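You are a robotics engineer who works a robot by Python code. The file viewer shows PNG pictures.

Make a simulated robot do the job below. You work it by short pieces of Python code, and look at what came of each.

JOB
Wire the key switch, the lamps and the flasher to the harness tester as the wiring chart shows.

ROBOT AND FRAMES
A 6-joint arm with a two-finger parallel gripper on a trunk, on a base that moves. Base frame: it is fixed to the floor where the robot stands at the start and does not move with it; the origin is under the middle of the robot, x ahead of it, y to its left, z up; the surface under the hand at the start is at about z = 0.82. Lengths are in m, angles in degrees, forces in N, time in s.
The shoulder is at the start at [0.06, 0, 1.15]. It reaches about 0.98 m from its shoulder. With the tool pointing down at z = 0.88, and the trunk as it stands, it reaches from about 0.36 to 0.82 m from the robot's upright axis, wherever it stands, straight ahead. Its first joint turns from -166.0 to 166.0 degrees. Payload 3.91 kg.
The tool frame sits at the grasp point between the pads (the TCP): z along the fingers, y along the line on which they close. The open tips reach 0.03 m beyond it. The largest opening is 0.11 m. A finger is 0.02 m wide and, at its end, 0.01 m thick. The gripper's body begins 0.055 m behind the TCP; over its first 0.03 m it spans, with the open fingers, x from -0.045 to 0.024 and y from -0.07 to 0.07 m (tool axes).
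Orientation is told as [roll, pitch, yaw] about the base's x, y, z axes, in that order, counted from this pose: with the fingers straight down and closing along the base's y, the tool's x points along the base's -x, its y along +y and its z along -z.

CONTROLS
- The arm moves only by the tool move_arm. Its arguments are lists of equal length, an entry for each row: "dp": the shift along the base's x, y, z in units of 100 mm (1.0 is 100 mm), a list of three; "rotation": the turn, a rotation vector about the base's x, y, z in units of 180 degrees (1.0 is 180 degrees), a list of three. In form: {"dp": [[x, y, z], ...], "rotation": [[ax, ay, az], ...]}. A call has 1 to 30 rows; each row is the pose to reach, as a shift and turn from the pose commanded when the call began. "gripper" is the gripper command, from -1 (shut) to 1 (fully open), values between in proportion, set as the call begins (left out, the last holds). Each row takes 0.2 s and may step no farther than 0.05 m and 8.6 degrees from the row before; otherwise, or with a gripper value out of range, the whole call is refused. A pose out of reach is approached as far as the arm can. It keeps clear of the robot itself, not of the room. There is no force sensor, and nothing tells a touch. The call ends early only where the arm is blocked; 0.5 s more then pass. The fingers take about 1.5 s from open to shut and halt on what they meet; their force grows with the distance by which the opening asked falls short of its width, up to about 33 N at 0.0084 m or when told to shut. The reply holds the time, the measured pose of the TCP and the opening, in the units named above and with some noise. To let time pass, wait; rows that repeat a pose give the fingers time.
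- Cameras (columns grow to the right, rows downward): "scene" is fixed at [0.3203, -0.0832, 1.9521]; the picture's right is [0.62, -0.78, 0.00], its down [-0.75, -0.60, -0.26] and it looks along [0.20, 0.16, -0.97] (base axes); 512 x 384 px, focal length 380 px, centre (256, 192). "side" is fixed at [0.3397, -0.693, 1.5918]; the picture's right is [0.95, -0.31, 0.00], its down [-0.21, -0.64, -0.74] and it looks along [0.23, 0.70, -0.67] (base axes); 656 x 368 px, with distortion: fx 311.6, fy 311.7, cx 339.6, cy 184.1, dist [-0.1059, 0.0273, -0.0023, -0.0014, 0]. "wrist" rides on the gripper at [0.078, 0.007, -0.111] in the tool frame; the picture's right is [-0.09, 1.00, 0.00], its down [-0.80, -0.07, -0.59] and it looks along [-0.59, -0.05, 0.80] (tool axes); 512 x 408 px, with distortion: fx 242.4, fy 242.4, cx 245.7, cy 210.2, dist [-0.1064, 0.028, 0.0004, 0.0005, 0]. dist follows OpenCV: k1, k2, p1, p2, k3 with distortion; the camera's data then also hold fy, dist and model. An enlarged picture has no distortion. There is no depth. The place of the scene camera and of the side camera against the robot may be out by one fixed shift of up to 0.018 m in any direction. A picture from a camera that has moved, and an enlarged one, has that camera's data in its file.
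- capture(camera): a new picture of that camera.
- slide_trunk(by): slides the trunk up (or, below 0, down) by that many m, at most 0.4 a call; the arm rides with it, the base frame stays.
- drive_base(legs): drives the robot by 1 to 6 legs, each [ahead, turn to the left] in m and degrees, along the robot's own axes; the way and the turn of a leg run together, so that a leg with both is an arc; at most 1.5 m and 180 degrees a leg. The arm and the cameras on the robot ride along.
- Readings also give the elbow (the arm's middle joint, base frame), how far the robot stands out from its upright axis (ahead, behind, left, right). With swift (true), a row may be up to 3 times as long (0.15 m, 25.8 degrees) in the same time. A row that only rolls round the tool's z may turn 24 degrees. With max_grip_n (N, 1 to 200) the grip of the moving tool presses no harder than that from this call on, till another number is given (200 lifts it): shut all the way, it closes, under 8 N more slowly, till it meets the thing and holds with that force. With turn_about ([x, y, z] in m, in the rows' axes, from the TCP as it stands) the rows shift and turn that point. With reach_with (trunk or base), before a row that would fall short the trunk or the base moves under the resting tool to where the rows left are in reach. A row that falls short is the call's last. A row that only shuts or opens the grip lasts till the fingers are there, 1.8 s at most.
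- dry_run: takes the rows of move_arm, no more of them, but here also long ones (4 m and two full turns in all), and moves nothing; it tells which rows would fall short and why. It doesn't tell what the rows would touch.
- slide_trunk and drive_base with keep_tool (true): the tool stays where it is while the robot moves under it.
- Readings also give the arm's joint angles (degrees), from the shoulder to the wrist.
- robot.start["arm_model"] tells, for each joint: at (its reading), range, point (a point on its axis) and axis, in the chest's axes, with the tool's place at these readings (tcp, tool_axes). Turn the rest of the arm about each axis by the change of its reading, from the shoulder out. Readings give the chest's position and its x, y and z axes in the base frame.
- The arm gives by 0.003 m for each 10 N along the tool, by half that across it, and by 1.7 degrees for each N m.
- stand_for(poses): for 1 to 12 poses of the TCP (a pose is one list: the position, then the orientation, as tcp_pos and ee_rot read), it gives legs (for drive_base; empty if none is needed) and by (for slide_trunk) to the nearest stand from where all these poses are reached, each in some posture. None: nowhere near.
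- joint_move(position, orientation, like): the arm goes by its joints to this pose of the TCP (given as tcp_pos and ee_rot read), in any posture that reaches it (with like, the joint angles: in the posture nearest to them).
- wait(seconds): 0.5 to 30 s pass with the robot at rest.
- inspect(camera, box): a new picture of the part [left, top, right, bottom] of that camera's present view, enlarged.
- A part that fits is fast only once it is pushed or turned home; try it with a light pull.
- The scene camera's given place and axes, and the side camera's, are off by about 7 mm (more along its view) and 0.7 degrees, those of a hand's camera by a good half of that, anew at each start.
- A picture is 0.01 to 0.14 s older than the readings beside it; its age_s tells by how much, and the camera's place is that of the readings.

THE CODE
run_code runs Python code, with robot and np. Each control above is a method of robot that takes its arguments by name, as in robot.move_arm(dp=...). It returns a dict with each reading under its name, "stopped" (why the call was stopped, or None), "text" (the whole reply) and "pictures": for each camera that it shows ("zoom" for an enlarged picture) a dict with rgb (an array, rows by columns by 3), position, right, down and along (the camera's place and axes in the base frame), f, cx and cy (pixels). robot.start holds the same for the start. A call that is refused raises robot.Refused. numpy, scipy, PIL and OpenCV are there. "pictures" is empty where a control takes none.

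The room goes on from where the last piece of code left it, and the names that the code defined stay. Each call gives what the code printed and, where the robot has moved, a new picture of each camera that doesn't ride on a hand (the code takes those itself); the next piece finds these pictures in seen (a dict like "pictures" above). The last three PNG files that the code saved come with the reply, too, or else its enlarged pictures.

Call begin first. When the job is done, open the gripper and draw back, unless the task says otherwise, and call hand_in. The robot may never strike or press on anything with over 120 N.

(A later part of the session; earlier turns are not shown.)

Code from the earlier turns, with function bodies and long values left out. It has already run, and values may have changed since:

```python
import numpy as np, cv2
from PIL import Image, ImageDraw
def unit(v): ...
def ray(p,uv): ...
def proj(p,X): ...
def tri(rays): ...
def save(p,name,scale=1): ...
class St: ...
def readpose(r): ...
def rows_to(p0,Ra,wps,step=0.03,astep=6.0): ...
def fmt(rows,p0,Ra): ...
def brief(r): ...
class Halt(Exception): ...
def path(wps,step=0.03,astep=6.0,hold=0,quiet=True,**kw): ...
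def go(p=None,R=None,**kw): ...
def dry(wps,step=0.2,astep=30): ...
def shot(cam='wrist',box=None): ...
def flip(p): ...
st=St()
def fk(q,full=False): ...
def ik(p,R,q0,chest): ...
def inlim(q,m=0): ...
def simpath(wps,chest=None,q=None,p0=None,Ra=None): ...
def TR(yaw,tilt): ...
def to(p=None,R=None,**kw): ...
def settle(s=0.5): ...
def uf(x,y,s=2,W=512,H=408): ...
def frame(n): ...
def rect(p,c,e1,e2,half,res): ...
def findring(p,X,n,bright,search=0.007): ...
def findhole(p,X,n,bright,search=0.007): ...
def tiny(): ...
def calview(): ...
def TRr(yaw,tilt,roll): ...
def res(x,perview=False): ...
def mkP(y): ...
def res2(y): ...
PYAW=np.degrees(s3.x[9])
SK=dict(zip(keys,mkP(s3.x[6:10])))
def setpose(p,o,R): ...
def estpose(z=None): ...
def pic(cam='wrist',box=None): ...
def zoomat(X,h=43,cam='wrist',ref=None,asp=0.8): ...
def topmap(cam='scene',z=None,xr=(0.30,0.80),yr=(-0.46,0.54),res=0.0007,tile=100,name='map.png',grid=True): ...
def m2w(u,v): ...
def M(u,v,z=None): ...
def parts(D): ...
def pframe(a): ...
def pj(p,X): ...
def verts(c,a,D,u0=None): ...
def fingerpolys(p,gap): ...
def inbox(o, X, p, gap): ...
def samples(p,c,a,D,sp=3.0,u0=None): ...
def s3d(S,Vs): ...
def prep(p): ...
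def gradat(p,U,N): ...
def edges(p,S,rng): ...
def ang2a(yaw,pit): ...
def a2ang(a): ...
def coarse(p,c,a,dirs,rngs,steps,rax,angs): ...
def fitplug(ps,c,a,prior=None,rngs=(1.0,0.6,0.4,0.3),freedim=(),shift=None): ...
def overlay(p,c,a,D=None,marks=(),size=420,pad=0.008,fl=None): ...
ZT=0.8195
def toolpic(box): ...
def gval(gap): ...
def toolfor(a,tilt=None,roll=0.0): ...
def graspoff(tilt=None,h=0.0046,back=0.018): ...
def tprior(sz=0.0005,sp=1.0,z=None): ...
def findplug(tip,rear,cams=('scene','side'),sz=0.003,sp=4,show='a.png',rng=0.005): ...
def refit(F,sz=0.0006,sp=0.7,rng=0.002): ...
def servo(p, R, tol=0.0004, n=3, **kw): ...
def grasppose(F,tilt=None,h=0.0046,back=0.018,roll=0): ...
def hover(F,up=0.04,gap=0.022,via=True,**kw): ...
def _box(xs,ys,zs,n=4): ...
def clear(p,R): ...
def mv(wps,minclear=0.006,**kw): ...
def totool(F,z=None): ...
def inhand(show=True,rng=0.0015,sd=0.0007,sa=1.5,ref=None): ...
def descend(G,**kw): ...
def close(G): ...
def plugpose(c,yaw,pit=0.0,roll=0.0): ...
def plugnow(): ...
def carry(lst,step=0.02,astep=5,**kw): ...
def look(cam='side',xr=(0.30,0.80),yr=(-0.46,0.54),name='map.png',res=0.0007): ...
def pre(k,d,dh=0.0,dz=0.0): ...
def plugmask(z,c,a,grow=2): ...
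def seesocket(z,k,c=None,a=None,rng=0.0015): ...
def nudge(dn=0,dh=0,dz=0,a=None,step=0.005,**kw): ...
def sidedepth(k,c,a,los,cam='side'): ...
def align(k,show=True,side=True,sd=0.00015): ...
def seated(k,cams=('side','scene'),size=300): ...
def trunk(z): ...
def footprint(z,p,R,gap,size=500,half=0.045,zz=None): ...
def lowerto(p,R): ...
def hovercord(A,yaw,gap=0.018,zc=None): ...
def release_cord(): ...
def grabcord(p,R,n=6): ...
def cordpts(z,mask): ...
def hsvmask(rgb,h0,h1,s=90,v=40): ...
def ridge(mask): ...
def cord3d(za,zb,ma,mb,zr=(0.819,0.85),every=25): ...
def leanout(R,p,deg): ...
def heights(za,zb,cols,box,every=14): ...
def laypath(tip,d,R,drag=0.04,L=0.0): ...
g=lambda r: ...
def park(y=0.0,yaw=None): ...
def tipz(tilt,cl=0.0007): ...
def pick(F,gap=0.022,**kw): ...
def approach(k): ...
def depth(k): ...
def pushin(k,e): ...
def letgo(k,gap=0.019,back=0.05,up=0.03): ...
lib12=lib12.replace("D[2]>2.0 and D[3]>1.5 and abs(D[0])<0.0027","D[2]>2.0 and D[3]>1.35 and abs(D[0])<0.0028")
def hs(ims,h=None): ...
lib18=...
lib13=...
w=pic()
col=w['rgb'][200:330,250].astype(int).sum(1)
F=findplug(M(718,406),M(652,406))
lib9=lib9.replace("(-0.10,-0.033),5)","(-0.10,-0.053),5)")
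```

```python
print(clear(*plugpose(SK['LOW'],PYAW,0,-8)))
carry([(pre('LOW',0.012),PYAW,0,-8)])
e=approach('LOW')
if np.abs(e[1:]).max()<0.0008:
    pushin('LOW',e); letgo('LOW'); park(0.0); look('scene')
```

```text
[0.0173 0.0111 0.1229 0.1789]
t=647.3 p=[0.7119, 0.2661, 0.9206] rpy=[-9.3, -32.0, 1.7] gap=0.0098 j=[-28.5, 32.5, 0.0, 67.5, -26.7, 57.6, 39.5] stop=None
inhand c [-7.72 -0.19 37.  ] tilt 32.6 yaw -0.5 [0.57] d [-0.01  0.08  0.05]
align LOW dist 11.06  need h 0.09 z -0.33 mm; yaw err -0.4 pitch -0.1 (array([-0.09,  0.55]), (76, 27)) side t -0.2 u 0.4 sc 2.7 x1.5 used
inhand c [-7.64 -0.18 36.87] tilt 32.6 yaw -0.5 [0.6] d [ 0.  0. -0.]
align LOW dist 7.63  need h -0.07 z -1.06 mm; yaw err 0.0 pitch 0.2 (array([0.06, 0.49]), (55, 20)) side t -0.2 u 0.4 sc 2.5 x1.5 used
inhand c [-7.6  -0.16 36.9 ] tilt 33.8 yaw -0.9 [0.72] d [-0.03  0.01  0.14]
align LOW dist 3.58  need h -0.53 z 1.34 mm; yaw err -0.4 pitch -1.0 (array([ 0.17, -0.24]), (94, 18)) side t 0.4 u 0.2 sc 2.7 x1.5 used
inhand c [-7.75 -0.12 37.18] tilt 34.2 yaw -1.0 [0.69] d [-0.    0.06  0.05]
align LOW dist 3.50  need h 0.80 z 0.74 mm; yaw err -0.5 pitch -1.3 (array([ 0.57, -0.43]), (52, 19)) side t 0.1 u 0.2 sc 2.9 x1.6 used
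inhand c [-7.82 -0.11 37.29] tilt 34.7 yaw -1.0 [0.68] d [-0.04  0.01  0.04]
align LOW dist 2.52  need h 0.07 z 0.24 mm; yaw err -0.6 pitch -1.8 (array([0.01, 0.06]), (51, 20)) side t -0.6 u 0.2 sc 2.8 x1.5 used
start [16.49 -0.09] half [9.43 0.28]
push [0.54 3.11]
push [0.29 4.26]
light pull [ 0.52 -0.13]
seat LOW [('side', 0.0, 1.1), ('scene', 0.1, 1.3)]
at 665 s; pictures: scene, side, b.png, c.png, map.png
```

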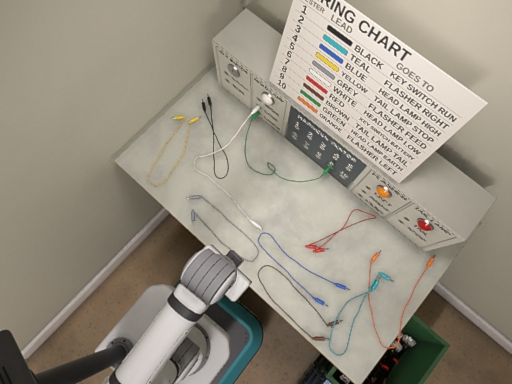

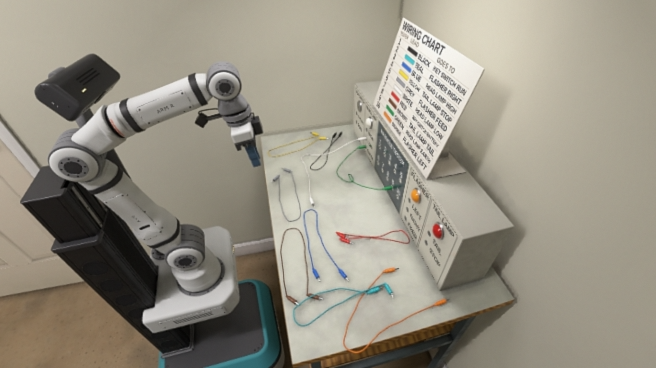

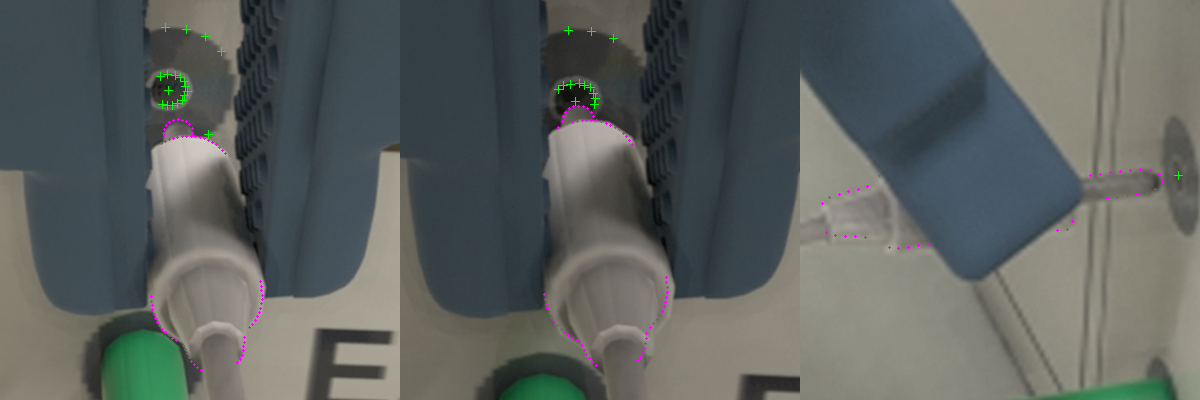

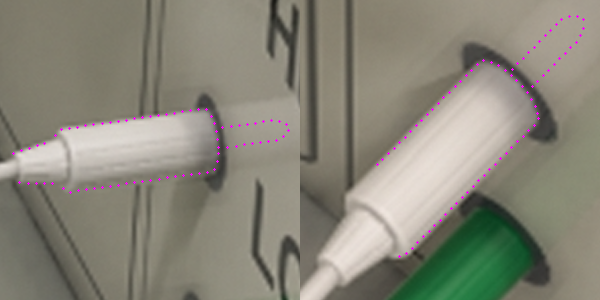

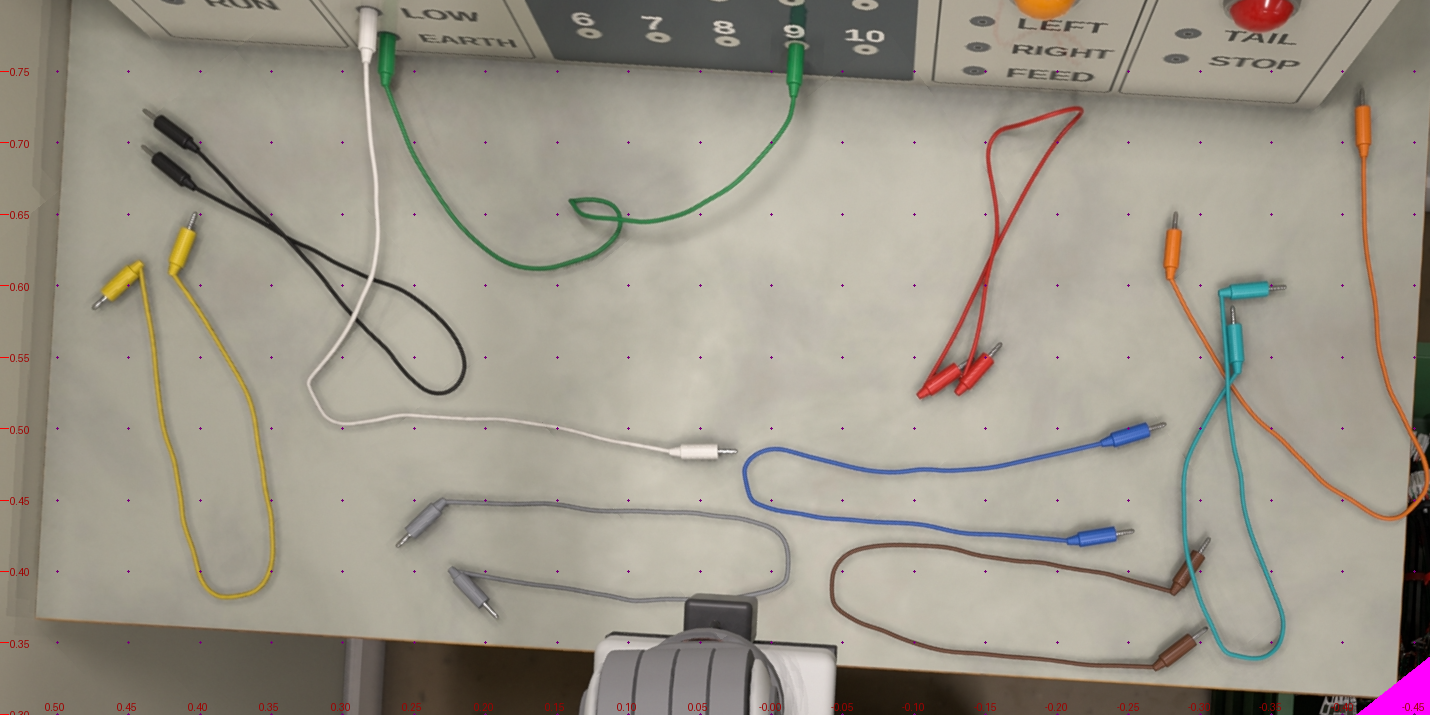

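```python
lib12=lib12.replace("F=inhand(show=False,sd=sd)","F=inhand(show=False,sd=sd,sa=0.15)"); exec(lib12)
def flat(F):
    yaw,pit=a2ang(F['a']); mid=F['c']-0.013*F['a']; a=ang2a(yaw,0); G=dict(F); G['a']=a; G['c']=np.array([mid[0],mid[1],0.8246])+0.013*a; return G
def insert(k,roll=0,via=()):
    carry(list(via)+[(pre(k,0.03,dz=0.025),PYAW,0,roll),(pre(k,0.014),PYAW,0,roll)])
    e=approach(k)
    if np.abs(e[1:]).max()>0.0009: print('not aligned'); raise Halt()
    pushin(k,e); im=letgo(k)
    b=np.array(Image.open('b.png')); save(hs([b[:,400:],im],300),'b.png')
F=flat(findplug(M(738,452),M(673,452),sz=0.0002,sp=0.3))
pick(F,back=0.019)
insert('6',via=[([0.50,0.06,0.93],-75),([0.62,0.11,0.94],-20)])
park(0.0); look('scene')
```

```text
plug [0.4843 0.0372 0.8247] [-89.5   0. ] [0.79, 0.82] 4.25
refit [0.4839 0.038  0.8246] [-90.   -0.1] [0.62] d [-0.3  0.8 -0. ]
refit [0.4835 0.0381 0.8247] [-90.2   0. ] [0.61] d [-0.4  0.1  0.1]
at grasp, err [-0.1  0.1  0.1]
gap 0.0092
inhand c [-9.81 -0.17 37.46] tilt 32.7 yaw -0.2 [0.83] d [-0.19 -0.17 -0.18]
t=682.4 p=[0.6971, 0.1204, 0.9052] rpy=[0.1, -33.0, -3.5] gap=0.0092 j=[-13.7, 21.0, 0.0, 88.3, -14.4, 39.8, 25.8] stop=None
inhand c [-9.64 -0.1  37.53] tilt 32.6 yaw -0.2 [0.71] d [0.18 0.08 0.08]
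align 6 dist 14.12  need h -0.23 z 0.74 mm; yaw err -0.3 pitch 0.3 (array([0.82, 0.06]), (66, 27)) side t 1.1 u 0.0 sc 4.7 x1.8 used
inhand c [-10.12  -0.22  38.06] tilt 32.3 yaw -0.2 [0.65] d [-0.08 -0.08 -0.13]
align 6 dist 6.35  need h 0.69 z -0.54 mm; yaw err 0.2 pitch 0.7 (array([0.39, 0.58]), (40, 21)) side t 0.4 u 0.0 sc 4.1 x1.8 used
inhand c [-10.22  -0.18  38.27] tilt 32.1 yaw -0.1 [0.74] d [ 0.04  0.06 -0.03]
align 6 dist 3.10  need h -0.32 z -0.47 mm; yaw err 0.2 pitch 0.5 (array([0.49, 0.84]), (47, 13)) side t 0.4 u 0.2 sc 3.5 x1.7 used
inhand c [-10.39  -0.17  38.43] tilt 31.8 yaw -0.1 [0.62] d [-0.02  0.03 -0.08]
align 6 dist 2.10  need h 0.29 z 0.14 mm; yaw err 0.1 pitch 0.7 (array([ 0.44, -0.13]), (37, 14)) side t 0.6 u 0.2 sc 3.4 x1.6 used
start [16.4   0.58] half [9.82 1.07]
push [-0.8   2.58]
push [-0.4   4.37]
light pull [-0.41  0.13]
seat 6 [('side', -1.4, 1.1), ('scene', 0.4, 1.3)]
at 699 s; pictures: scene, side, c.png, b.png, map.png
```

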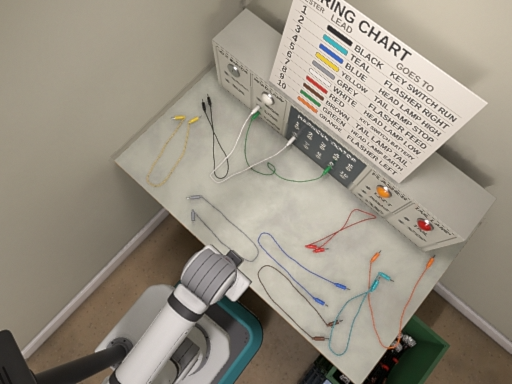

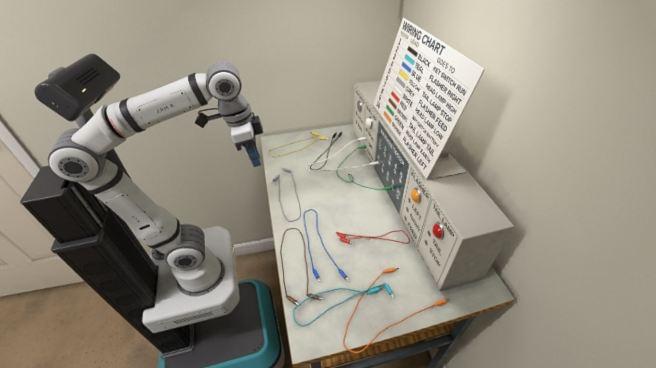

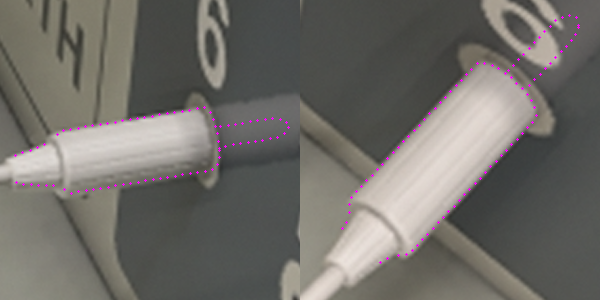

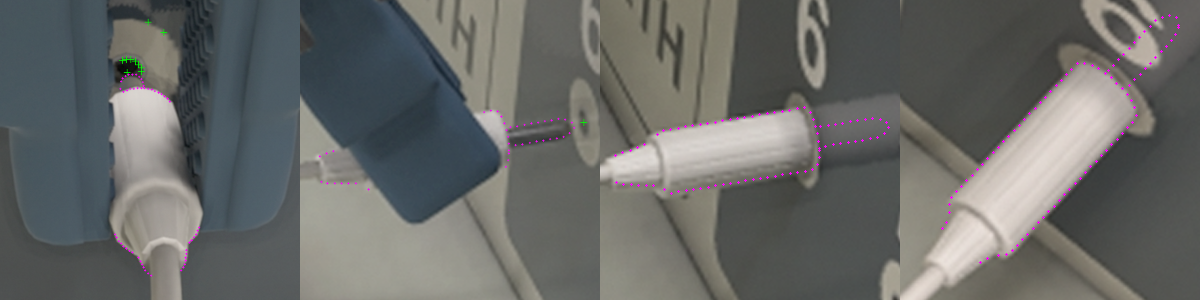

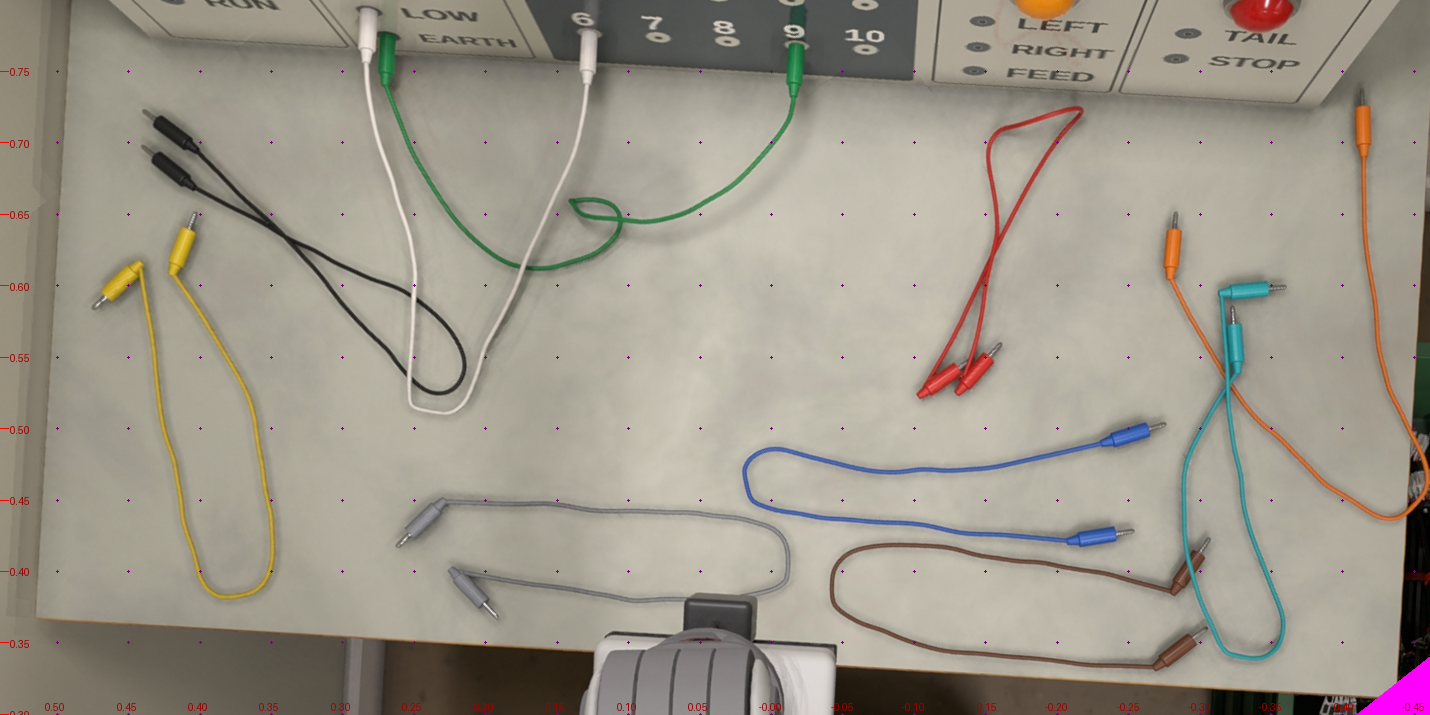

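```python
F=flat(findplug(M(142,146),M(195,188),sz=0.0002,sp=0.3)); Fa=flat(findplug(M(143,110),M(198,150),sz=0.0002,sp=0.3,show=None))
d=Fa['c']-F['c']; _,u,v=pframe(F['a']); print('neighbour along/left',d@F['a'],d@u)
G=hover(F,gap=0.0145); z=zoomat(G['c'],60); save(flip(z),'b.png',1.2)
```

```text
plug [0.6893 0.4294 0.8246] [51.3 -0. ] [0.92, 0.82] 4.39
plug [0.7144 0.4282 0.8246] [53.1  0. ] [0.93, 0.86] 4.39
neighbour along/left 0.014722234235935265 -0.02029988918602314
refit [0.6885 0.4305 0.8246] [51.4  0.1] [0.65] d [-0.8  1.1  0. ]
at 705 s; pictures: scene, side, a.png, b.png
```

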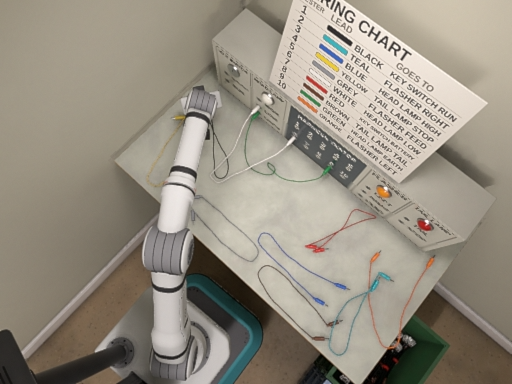

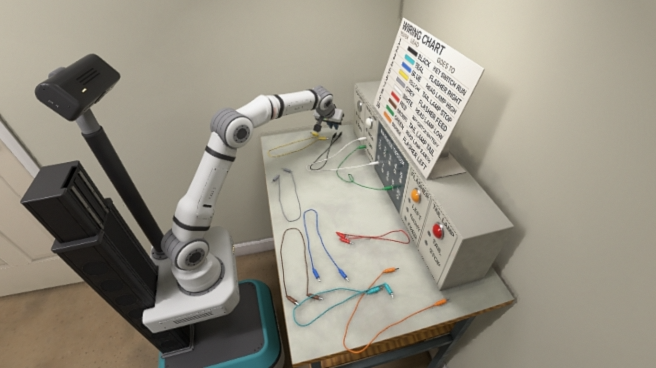

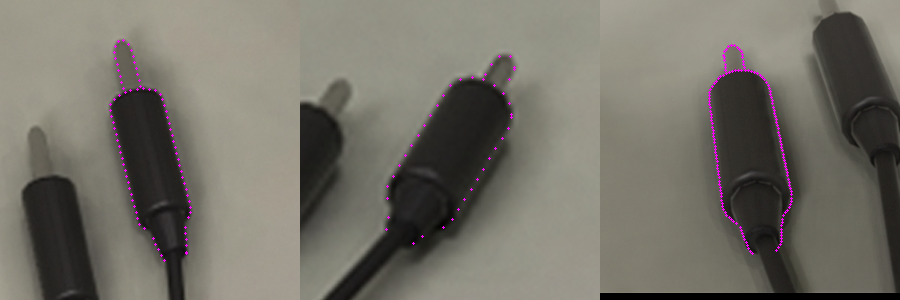

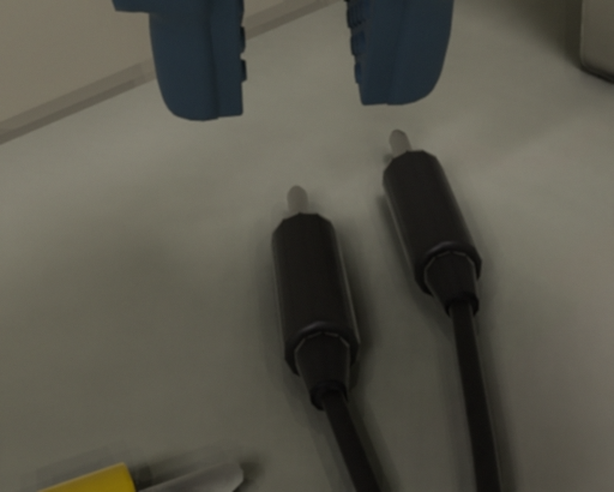

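```python
pick(F,gap=0.0145,back=0.019)
insert('1',via=[([0.67,0.40,0.95],45),([0.66,0.25,0.98],20),([0.67,0.13,0.98],PYAW)])
park(0.0); look('scene')
```

```text
refit [0.6889 0.4301 0.8246] [51.5  0.1] [0.64] d [-0.4  0.7  0. ]
refit [0.6894 0.4317 0.8247] [51.2  0.3] [0.82] d [0.5 1.7 0. ]
at grasp, err [ 0.2  0.4 -2. ]
gap 0.0092
inhand c [-9.41 -0.17 39.4 ] tilt 33.0 yaw -0.1 [0.95] d [-0.55 -0.17 -0.34]
t=720.0 p=[0.697, 0.1213, 0.9745] rpy=[0.0, -33.4, -3.3] gap=0.0092 j=[-13.7, 19.4, 0.0, 79.6, -12.2, 49.4, 22.3] stop=None
inhand c [-9.44 -0.16 39.4 ] tilt 33.1 yaw -0.1 [0.83] d [-0.04  0.01 -0.01]
align 1 dist 13.44  need h -0.44 z 0.51 mm; yaw err -0.1 pitch 0.3 (array([ 0.4 , -0.03]), (72, 28)) side t 0.1 u 0.0 sc 5.8 x1.6 used
inhand c [-9.5  -0.15 39.43] tilt 33.0 yaw -0.0 [0.89] d [-0.03  0.01 -0.03]
align 1 dist 6.91  need h -1.33 z -0.33 mm; yaw err 0.1 pitch 0.3 (array([ 0.75, -0.13]), (81, 13)) side t 0.1 u 0.0 sc 5.1 x1.5 used
inhand c [-9.55 -0.15 39.49] tilt 33.0 yaw -0.0 [0.96] d [-0.01  0.01 -0.  ]
align 1 dist 3.29  need h 0.87 z 0.04 mm; yaw err -0.0 pitch 0.3 (array([-0.3 , -0.25]), (19, 16)) side t 0.4 u 0.2 sc 5.0 x1.6 used
inhand c [-9.69 -0.16 39.71] tilt 32.9 yaw -0.0 [0.96] d [ 0.   -0.   -0.01]
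align 1 dist 3.18  need h 0.87 z -0.59 mm; yaw err 0.1 pitch 0.4 (array([0.07, 0.48]), (11, 20)) side t -0.2 u 0.0 sc 5.0 x1.6 used
inhand c [-9.63 -0.14 39.59] tilt 32.9 yaw -0.0 [0.93] d [-0.01  0.01 -0.  ]
align 1 dist 2.82  need h 0.78 z -0.29 mm; yaw err 0.1 pitch 0.4 (array([0.14, 0.13]), (16, 16)) side t -0.1 u 0.0 sc 5.0 x1.6 used
inhand c [-9.59 -0.15 39.54] tilt 32.9 yaw -0.0 [0.93] d [ 0.   -0.01  0.01]
align 1 dist 2.42  need h -0.91 z 0.56 mm; yaw err -0.0 pitch 0.0 (array([0.17, 0.12]), (54, 9)) side t 0.5 u 0.2 sc 4.9 x1.6 used
not aligned
Traceback (most recent call last):
  File "code83", line 3, in <module>
    insert('1',via=[([0.67,0.40,0.95],45),([0.66,0.25,0.98],20),([0.67,0.13,0.98],PYAW)])
    ~~~~~~^^^^^^^^^^^^^^^^^^^^^^^^^^^^^^^^^^^^^^^^^^^^^^^^^^^^^^^^^^^^^^^^^^^^^^^^^^^^^^^
  File "code81", line 8, in insert
    if np.abs(e[1:]).max()>0.0009: print('not aligned'); raise Halt()
                                                         ^^^^^^^^^^^^
Halt
at 732 s; pictures: scene, side, a.png, b.png
```

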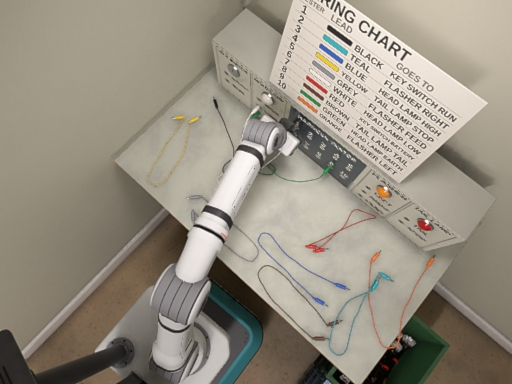

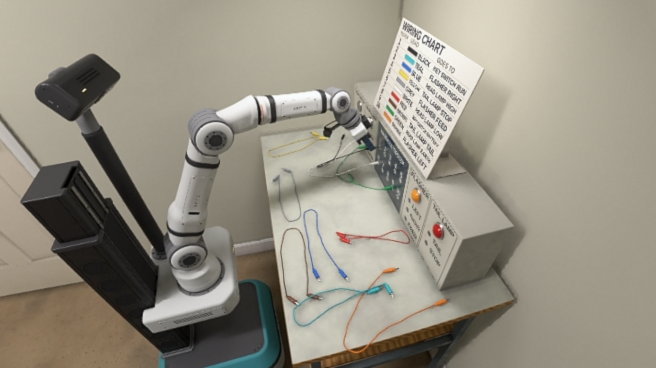

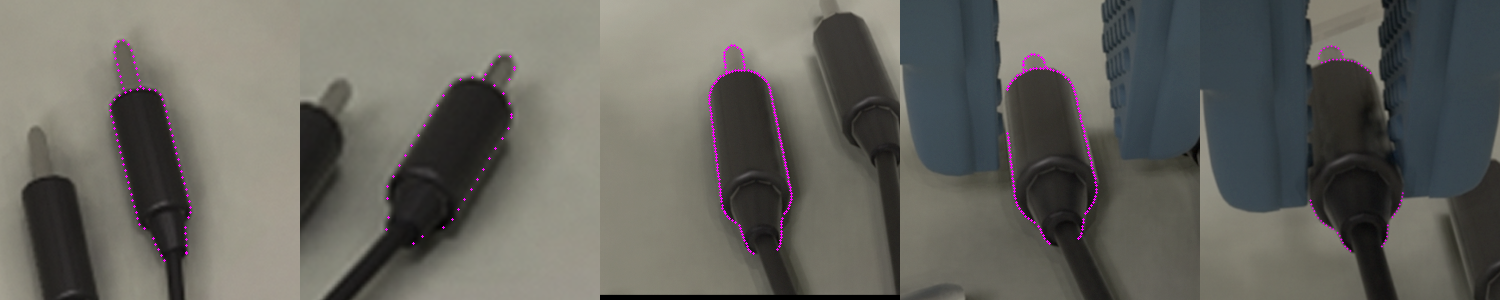

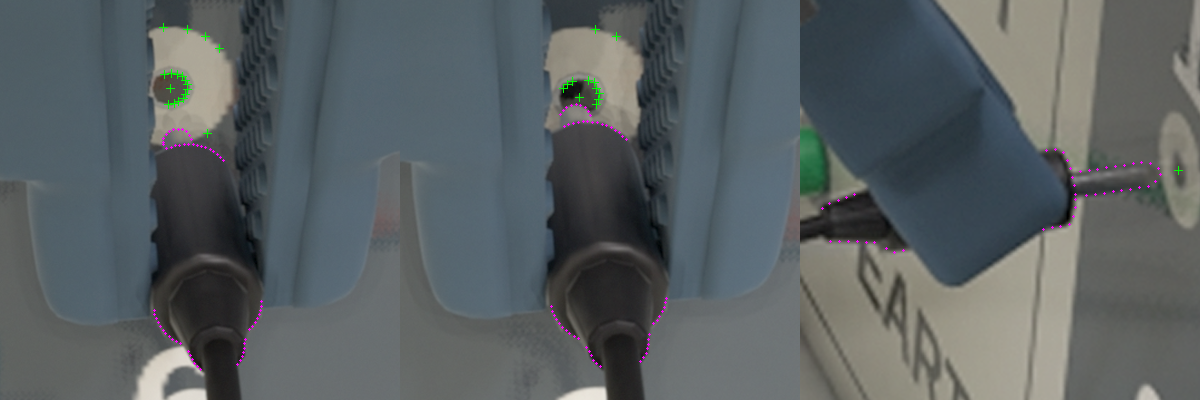

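```python
e=np.array([0.00242,-0.00091,0.00056])
pushin('1',e); letgo('1'); park(0.0); look('scene')
```

```text
start [16.68  0.76] half [9.55 1.  ]
push [0.27 3.64]
push [-0.78  4.02]
light pull [-1.    0.04]
seat 1 [('side', -0.3, 1.6), ('scene', 0.0, 1.4)]
at 749 s; pictures: scene, side, c.png, map.png
```

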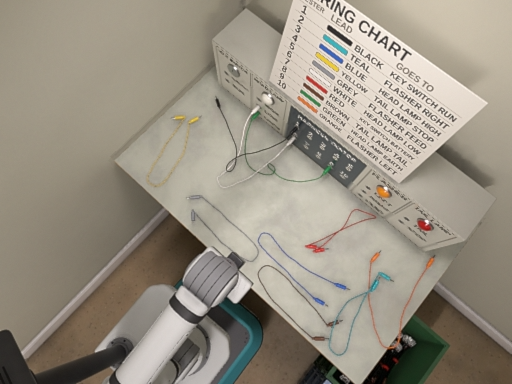

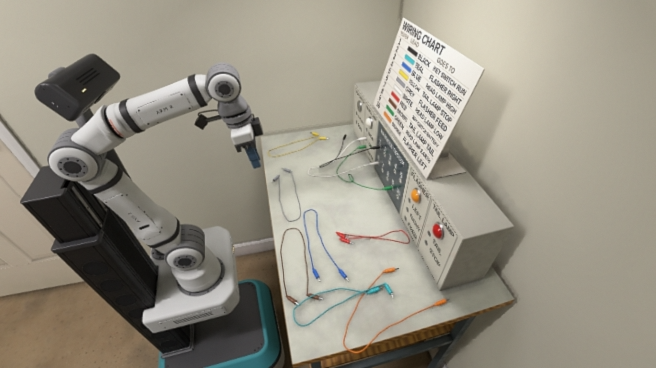

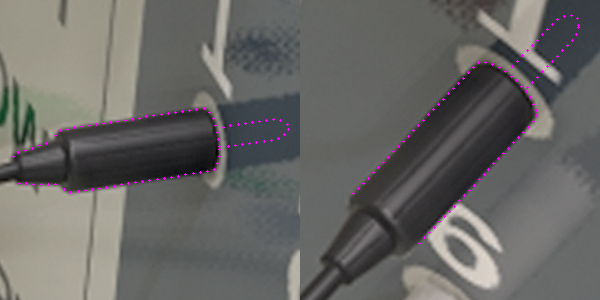

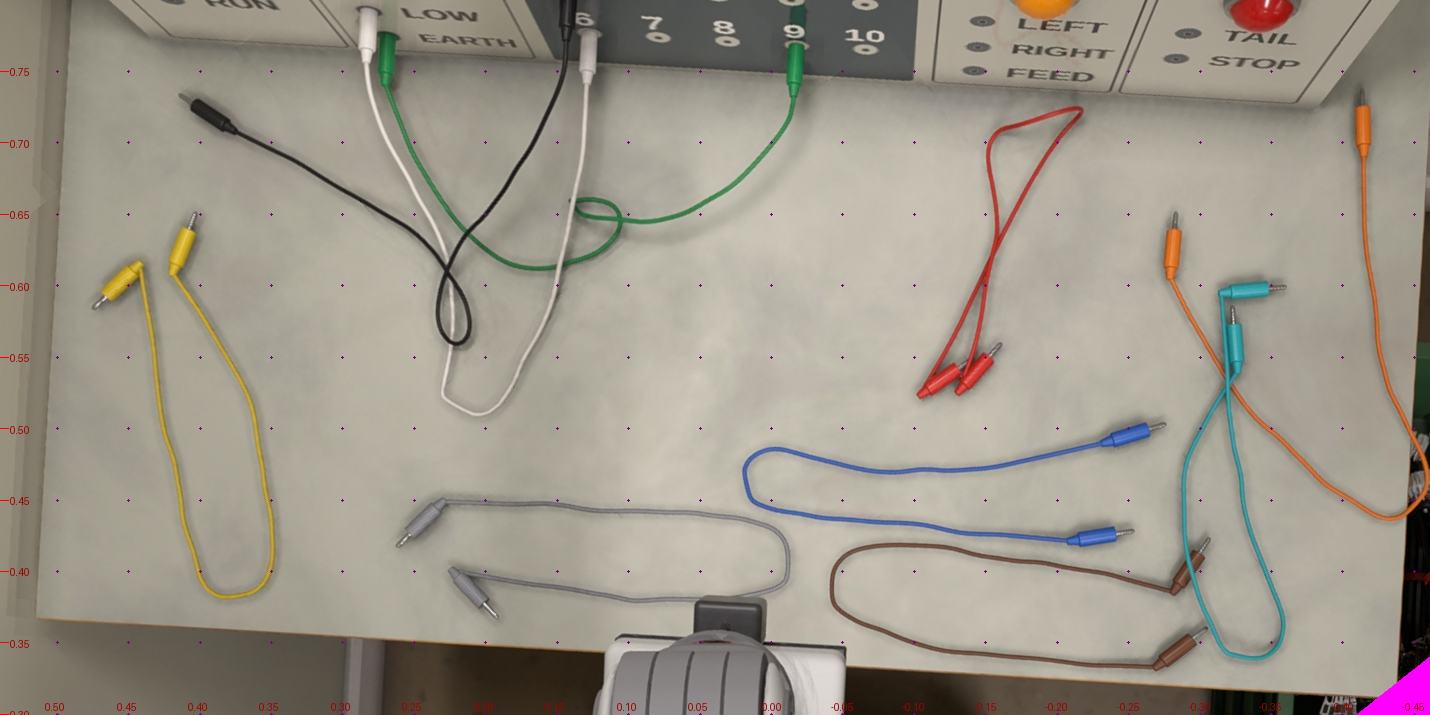

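```python
lib18=lib18.replace("if np.abs(e[1:]).max()<0.00045: break","if np.abs(e[1:]).max()<0.00065: break").replace("nudge(min(0.0004,e[0]-0.0015),e[1],e[2])","nudge(min(0.0004,e[0]-0.0015),e[1]*0.8,e[2]*0.8)"); exec(lib18)
def insert(k,roll=0,via=(),dz=0.025):
    carry(list(via)+[(pre(k,0.03,dz=dz),PYAW,0,roll),(pre(k,0.014),PYAW,0,roll)])
    e=approach(k)
    if np.abs(e[1:]).max()>0.0011: print('not aligned'); raise Halt()
    pushin(k,e); im=letgo(k)
    b=np.array(Image.open('b.png')); save(hs([b[:,400:],im],300),'b.png')
def hook(tip0,tip1,yaw=0,tilt=15,zc=0.0007):
    R=TR(yaw,tilt); off=R@np.array([0,0,0.03]); p=np.array([tip0[0]-off[0],tip0[1]-off[1],tipz(tilt,zc)])
    mv([([*st.p[:2],max(st.p[2],1.0)],st.R),([p[0]-0.02,p[1],1.0],R),(p+[0,0,0.04],R)],gripper=gval(0.002),step=0.04,astep=8); settle(); print(clear(p,R))
    lowerto(p,R); d=np.r_[np.array(tip1)-tip0,0]
    to(st.p+d+[0,0,0.0002],step=0.01); settle(); to(st.p-unit(d)*0.004+[0,0,0.06],step=0.015)
hook((0.728,0.355),(0.665,0.36),tilt=22)
park(0.0); look('scene',xr=(0.5,0.8),yr=(0.1,0.52))
```

```text
[0.0292 0.0321 0.0728 0.1031]
lowered, err [ 0.8 -0.3  0.2]
at 766 s; pictures: scene, side, map.png
```

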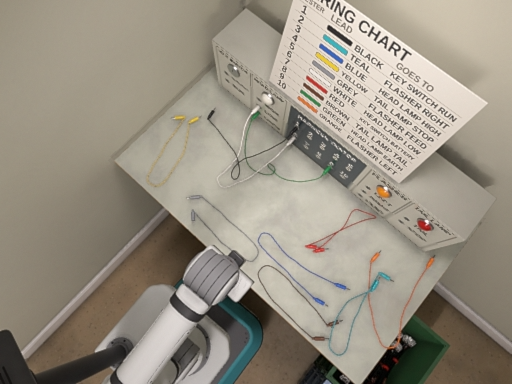

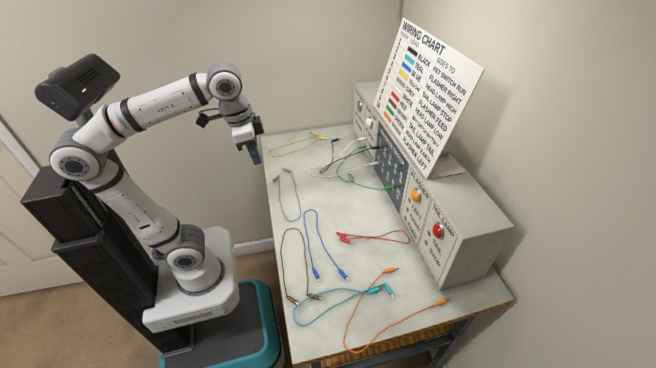

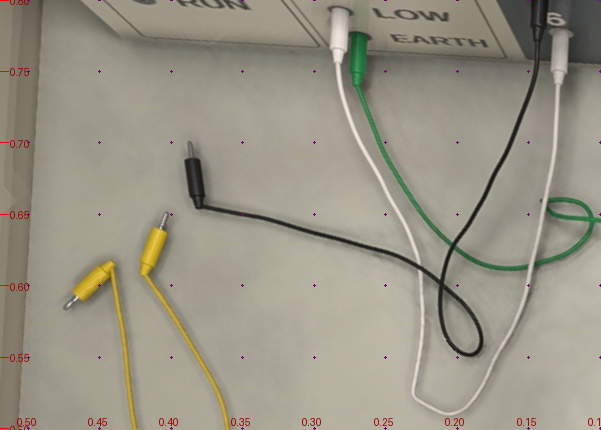

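```python
F=flat(findplug(m2w(190,141),m2w(199,207),sz=0.0002,sp=0.3))
pick(F,back=0.019)
insert('RUN',roll=-8,via=[([0.70,0.386,0.90],0)],dz=0.01)
park(0.0); look('scene')
```

```text
plug [0.6875 0.3848 0.8247] [ 8.1 -0. ] [0.93, 0.84] 4.24
refit [0.6876 0.386  0.8247] [8.1 0.3] [0.7] d [0.  1.2 0.1]
refit [0.6863 0.3855 0.8246] [7.8 0. ] [0.81] d [-1.2 -0.4 -0.1]
at grasp, err [ 0.4 -0.2 -0.1]
gap 0.0096
inhand c [-9.93 -0.02 37.98] tilt 33.2 yaw 0.1 [0.75] d [-0.18 -0.02 -0.09]
t=781.5 p=[0.7137, 0.3939, 0.9211] rpy=[-9.3, -32.9, 1.6] gap=0.0096 j=[-38.1, 47.4, 0.0, 41.4, -28.4, 71.5, 43.8] stop=None
inhand c [-9.95 -0.02 37.97] tilt 33.2 yaw 0.1 [0.85] d [-0.02 -0.   -0.01]
align RUN dist 12.75  need h 1.32 z -0.64 mm; yaw err -0.2 pitch 0.0 (array([-0.06,  0.67]), (43, 13)) side t 1.6 u 0.0 sc 4.1 x1.8 used
inhand c [-10.46  -0.1   38.94] tilt 33.0 yaw 0.1 [0.84] d [ 0.08 -0.01  0.01]
align RUN dist 6.71  need h -0.19 z 1.02 mm; yaw err -0.1 pitch 0.2 (array([ 0.63, -0.49]), (74, 13)) side t 1.1 u -0.4 sc 4.2 x1.7 used
inhand c [-10.87  -0.08  39.55] tilt 32.8 yaw 0.1 [0.8] d [-0.01  0.06 -0.04]
align RUN dist 2.16  need h -1.33 z 0.13 mm; yaw err -0.1 pitch 0.4 (array([-0.12,  0.48]), (70, 10)) side t 0.3 u -0.2 sc 4.6 x1.8 used
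inhand c [-10.99  -0.1   39.7 ] tilt 32.6 yaw 0.2 [0.84] d [-0.   -0.01 -0.03]
align RUN dist 2.10  need h -1.30 z 0.07 mm; yaw err -0.0 pitch 0.6 (array([-0.1 ,  0.46]), (68, 10)) side t 0.2 u -0.2 sc 4.7 x1.8 used
inhand c [-11.06  -0.09  39.81] tilt 32.5 yaw 0.2 [0.85] d [-0.    0.01 -0.01]
align RUN dist 2.09  need h -0.01 z 0.30 mm; yaw err 0.1 pitch 0.6 (array([-0.24,  0.16]), (45, 8)) side t -0.0 u 0.0 sc 4.6 x1.8 used
start [16.22  0.26] half [10.4   1.52]
push [0.76 4.71]
light pull [ 0.27 -0.66]
seat RUN [('side', -1.2, 1.3), ('scene', -1.2, 1.3)]
at 799 s; pictures: scene, side, c.png, b.png, map.png
```

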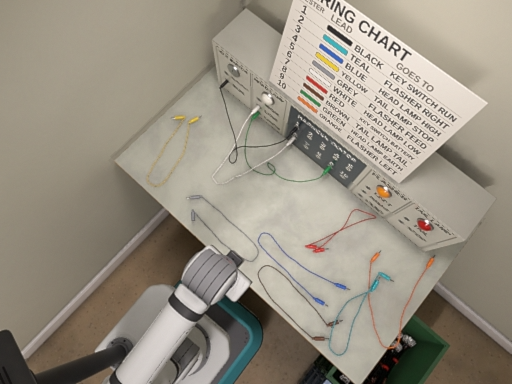

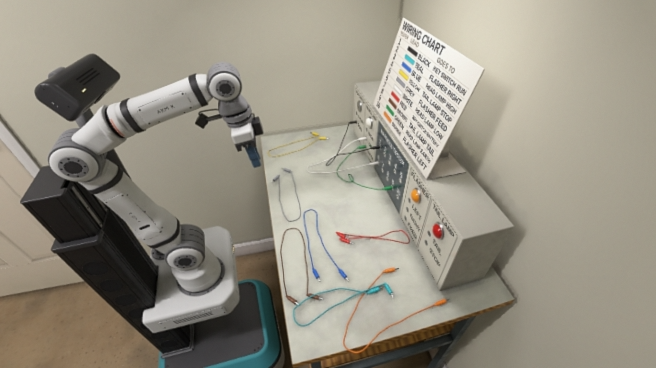

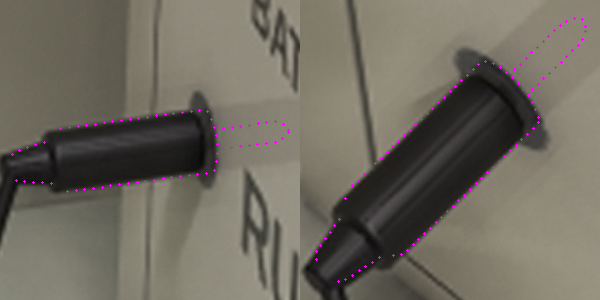

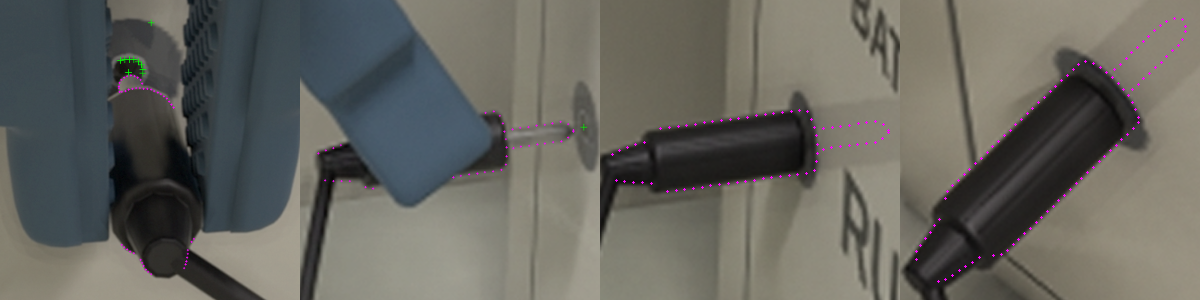

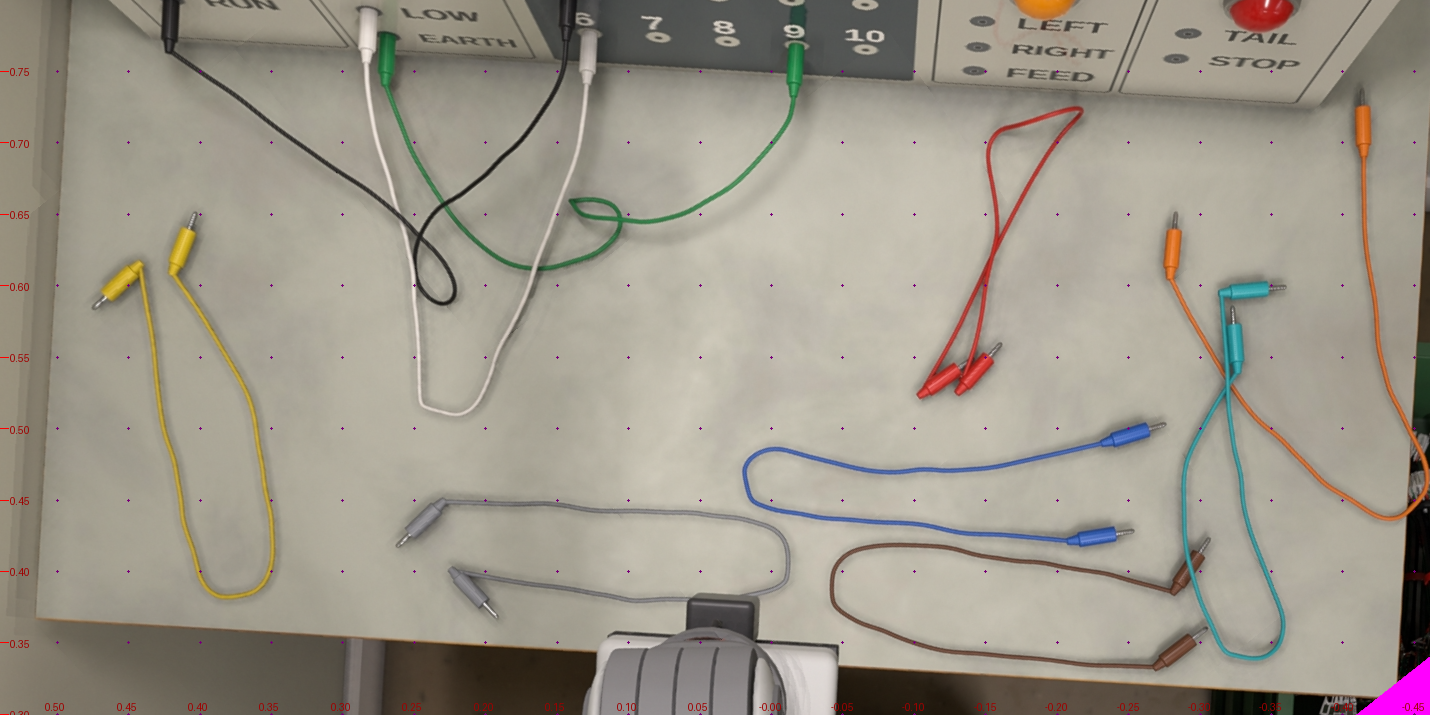

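```python
z1=pic('scene',[298,200,384,262]); z2=pic('side',[330,218,416,258])
heights(z1,z2,['red'],(0.55,0.70,-0.2,-0.1),every=16)
save(hs([z1['rgb'],z2['rgb']],420),'a.png')
```

```text
red [(0.692, -0.152, 0), (0.685, -0.152, 0), (0.699, -0.198, 1), (0.663, -0.156, 0), (0.662, -0.157, 1), (0.684, -0.187, 0), (0.655, -0.157, 1), (0.668, -0.178, 1), (0.66, -0.174, 1), (0.643, -0.158, 2), (0.639, -0.158, 2), (0.638, -0.163, 1), (0.625, -0.156, 3), (0.614, -0.152, 4), (0.604, -0.15, 7), (0.594, -0.141, 1), (0.595, -0.149, 9), (0.581, -0.135, 3), (0.586, -0.148, 8), (0.583, -0.147, 8), (0.58, -0.147, 8), (0.56, -0.125, 3), (0.554, -0.121, 3)]
at 799 s; pictures: a.png
```

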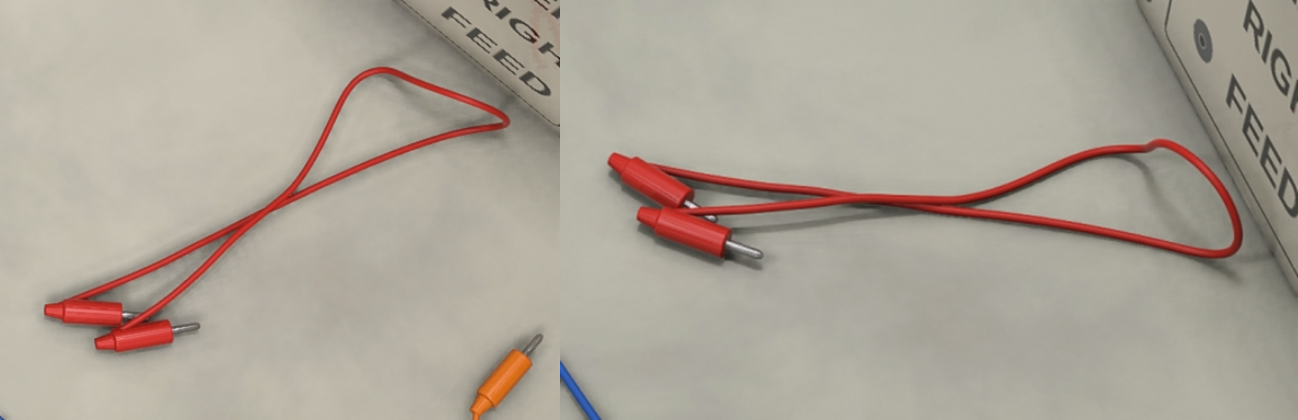

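```python
A=np.array([0.577,-0.1465,ZT+0.008]); pg,Rg=hovercord(A,-9,gap=0.012,zc=ZT+0.0302+0.004)
grabcord(pg,Rg)
Rp=TR(-90,0)
mv([(st.p+[0.0,0,0.14],Rg),([0.56,0.04,0.99],Rp)],step=0.015); settle(1)
z1=pic('side',[290,150,420,270])
mv([([0.555,0.045,0.955],Rp),([0.555,0.0,0.91],Rp),([0.56,-0.04,0.87],Rp),([0.562,-0.055,0.856],Rp)],step=0.01); settle()
release_cord(); to(st.p+[0,0,0.06],step=0.015); park(0.0); look('scene',xr=(0.42,0.78),yr=(-0.3,0.3)); save(z1,'b.png')
```

```text
lowered, err [ 2.3 -2.3 -0.1]
cord gap 0.0032
release 0.0027 0.0052 0.0158
at 830 s; pictures: scene, side, a.png, map.png, b.png
```

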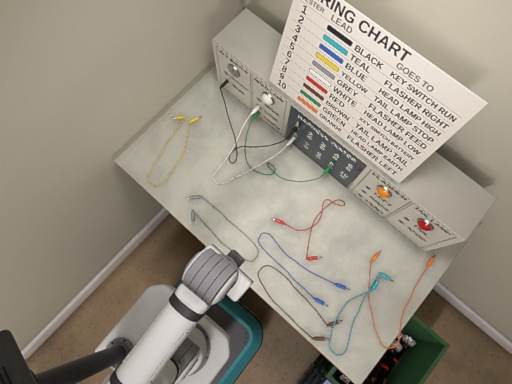

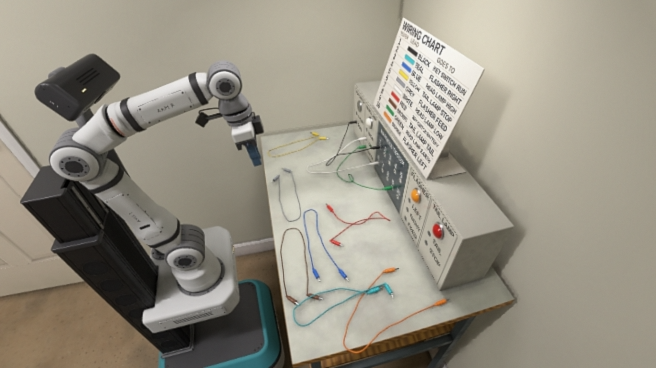

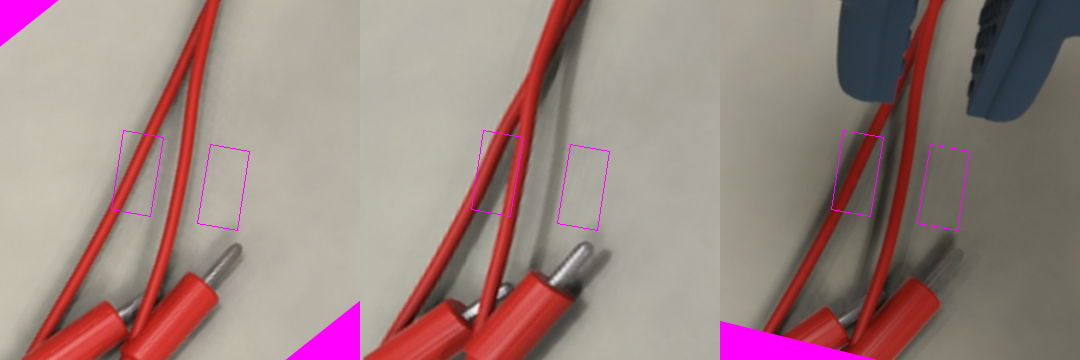

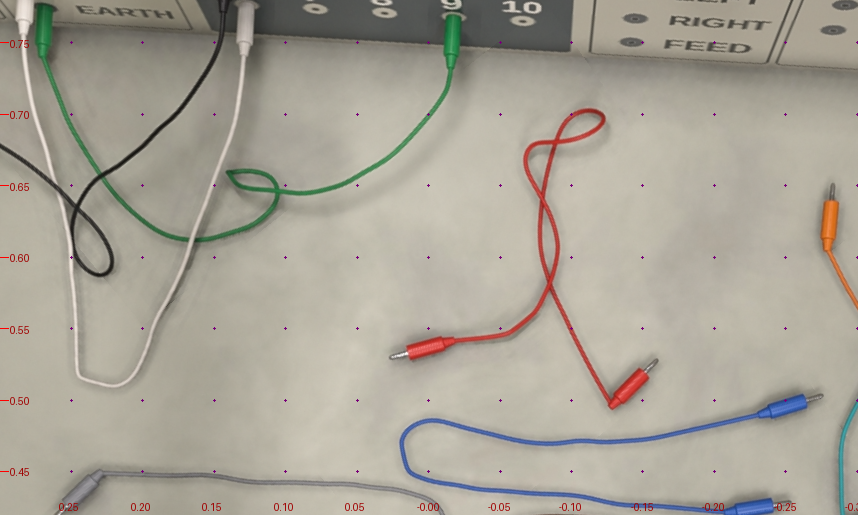

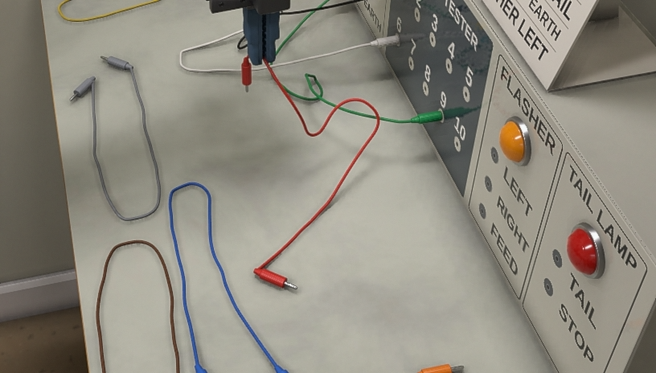

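```python
F=findplug(m2w(390,358),m2w(455,340),sz=0.001,sp=1.5)
pick(flat(F) if abs(np.degrees(a2ang(F['a'])[1]))<2 else F,back=0.019)
carry([([0.53,0.04,0.93],95),([0.53,0.22,0.96],80),([0.60,0.34,0.97],40)])
z=pic('side',[290,110,420,260]); save(z,'b.png',1.4)
```

```text
plug [0.527  0.0125 0.824 ] [105.1  -0.2] [0.88, 0.99] 3.26
refit [0.5249 0.0132 0.8248] [105.3   0.5] [0.9] d [-2.1  0.7  0.2]
refit [0.5246 0.0116 0.8247] [105.3   0. ] [0.99] d [-0.3 -1.6 -0.1]
at grasp, err [0.9 0.4 0.4]
gap 0.0096
inhand c [-10.39   0.15  37.48] tilt 33.6 yaw 0.4 [0.98] d [-0.2   0.15 -0.01]
t=851.3 p=[0.5761, 0.3216, 0.9961] rpy=[0.0, -33.9, 39.3] gap=0.0096 j=[-30.1, 12.5, 0.0, 86.4, 6.9, 47.7, -12.3] stop=None
at 851 s; pictures: scene, side, a.png, b.png
```

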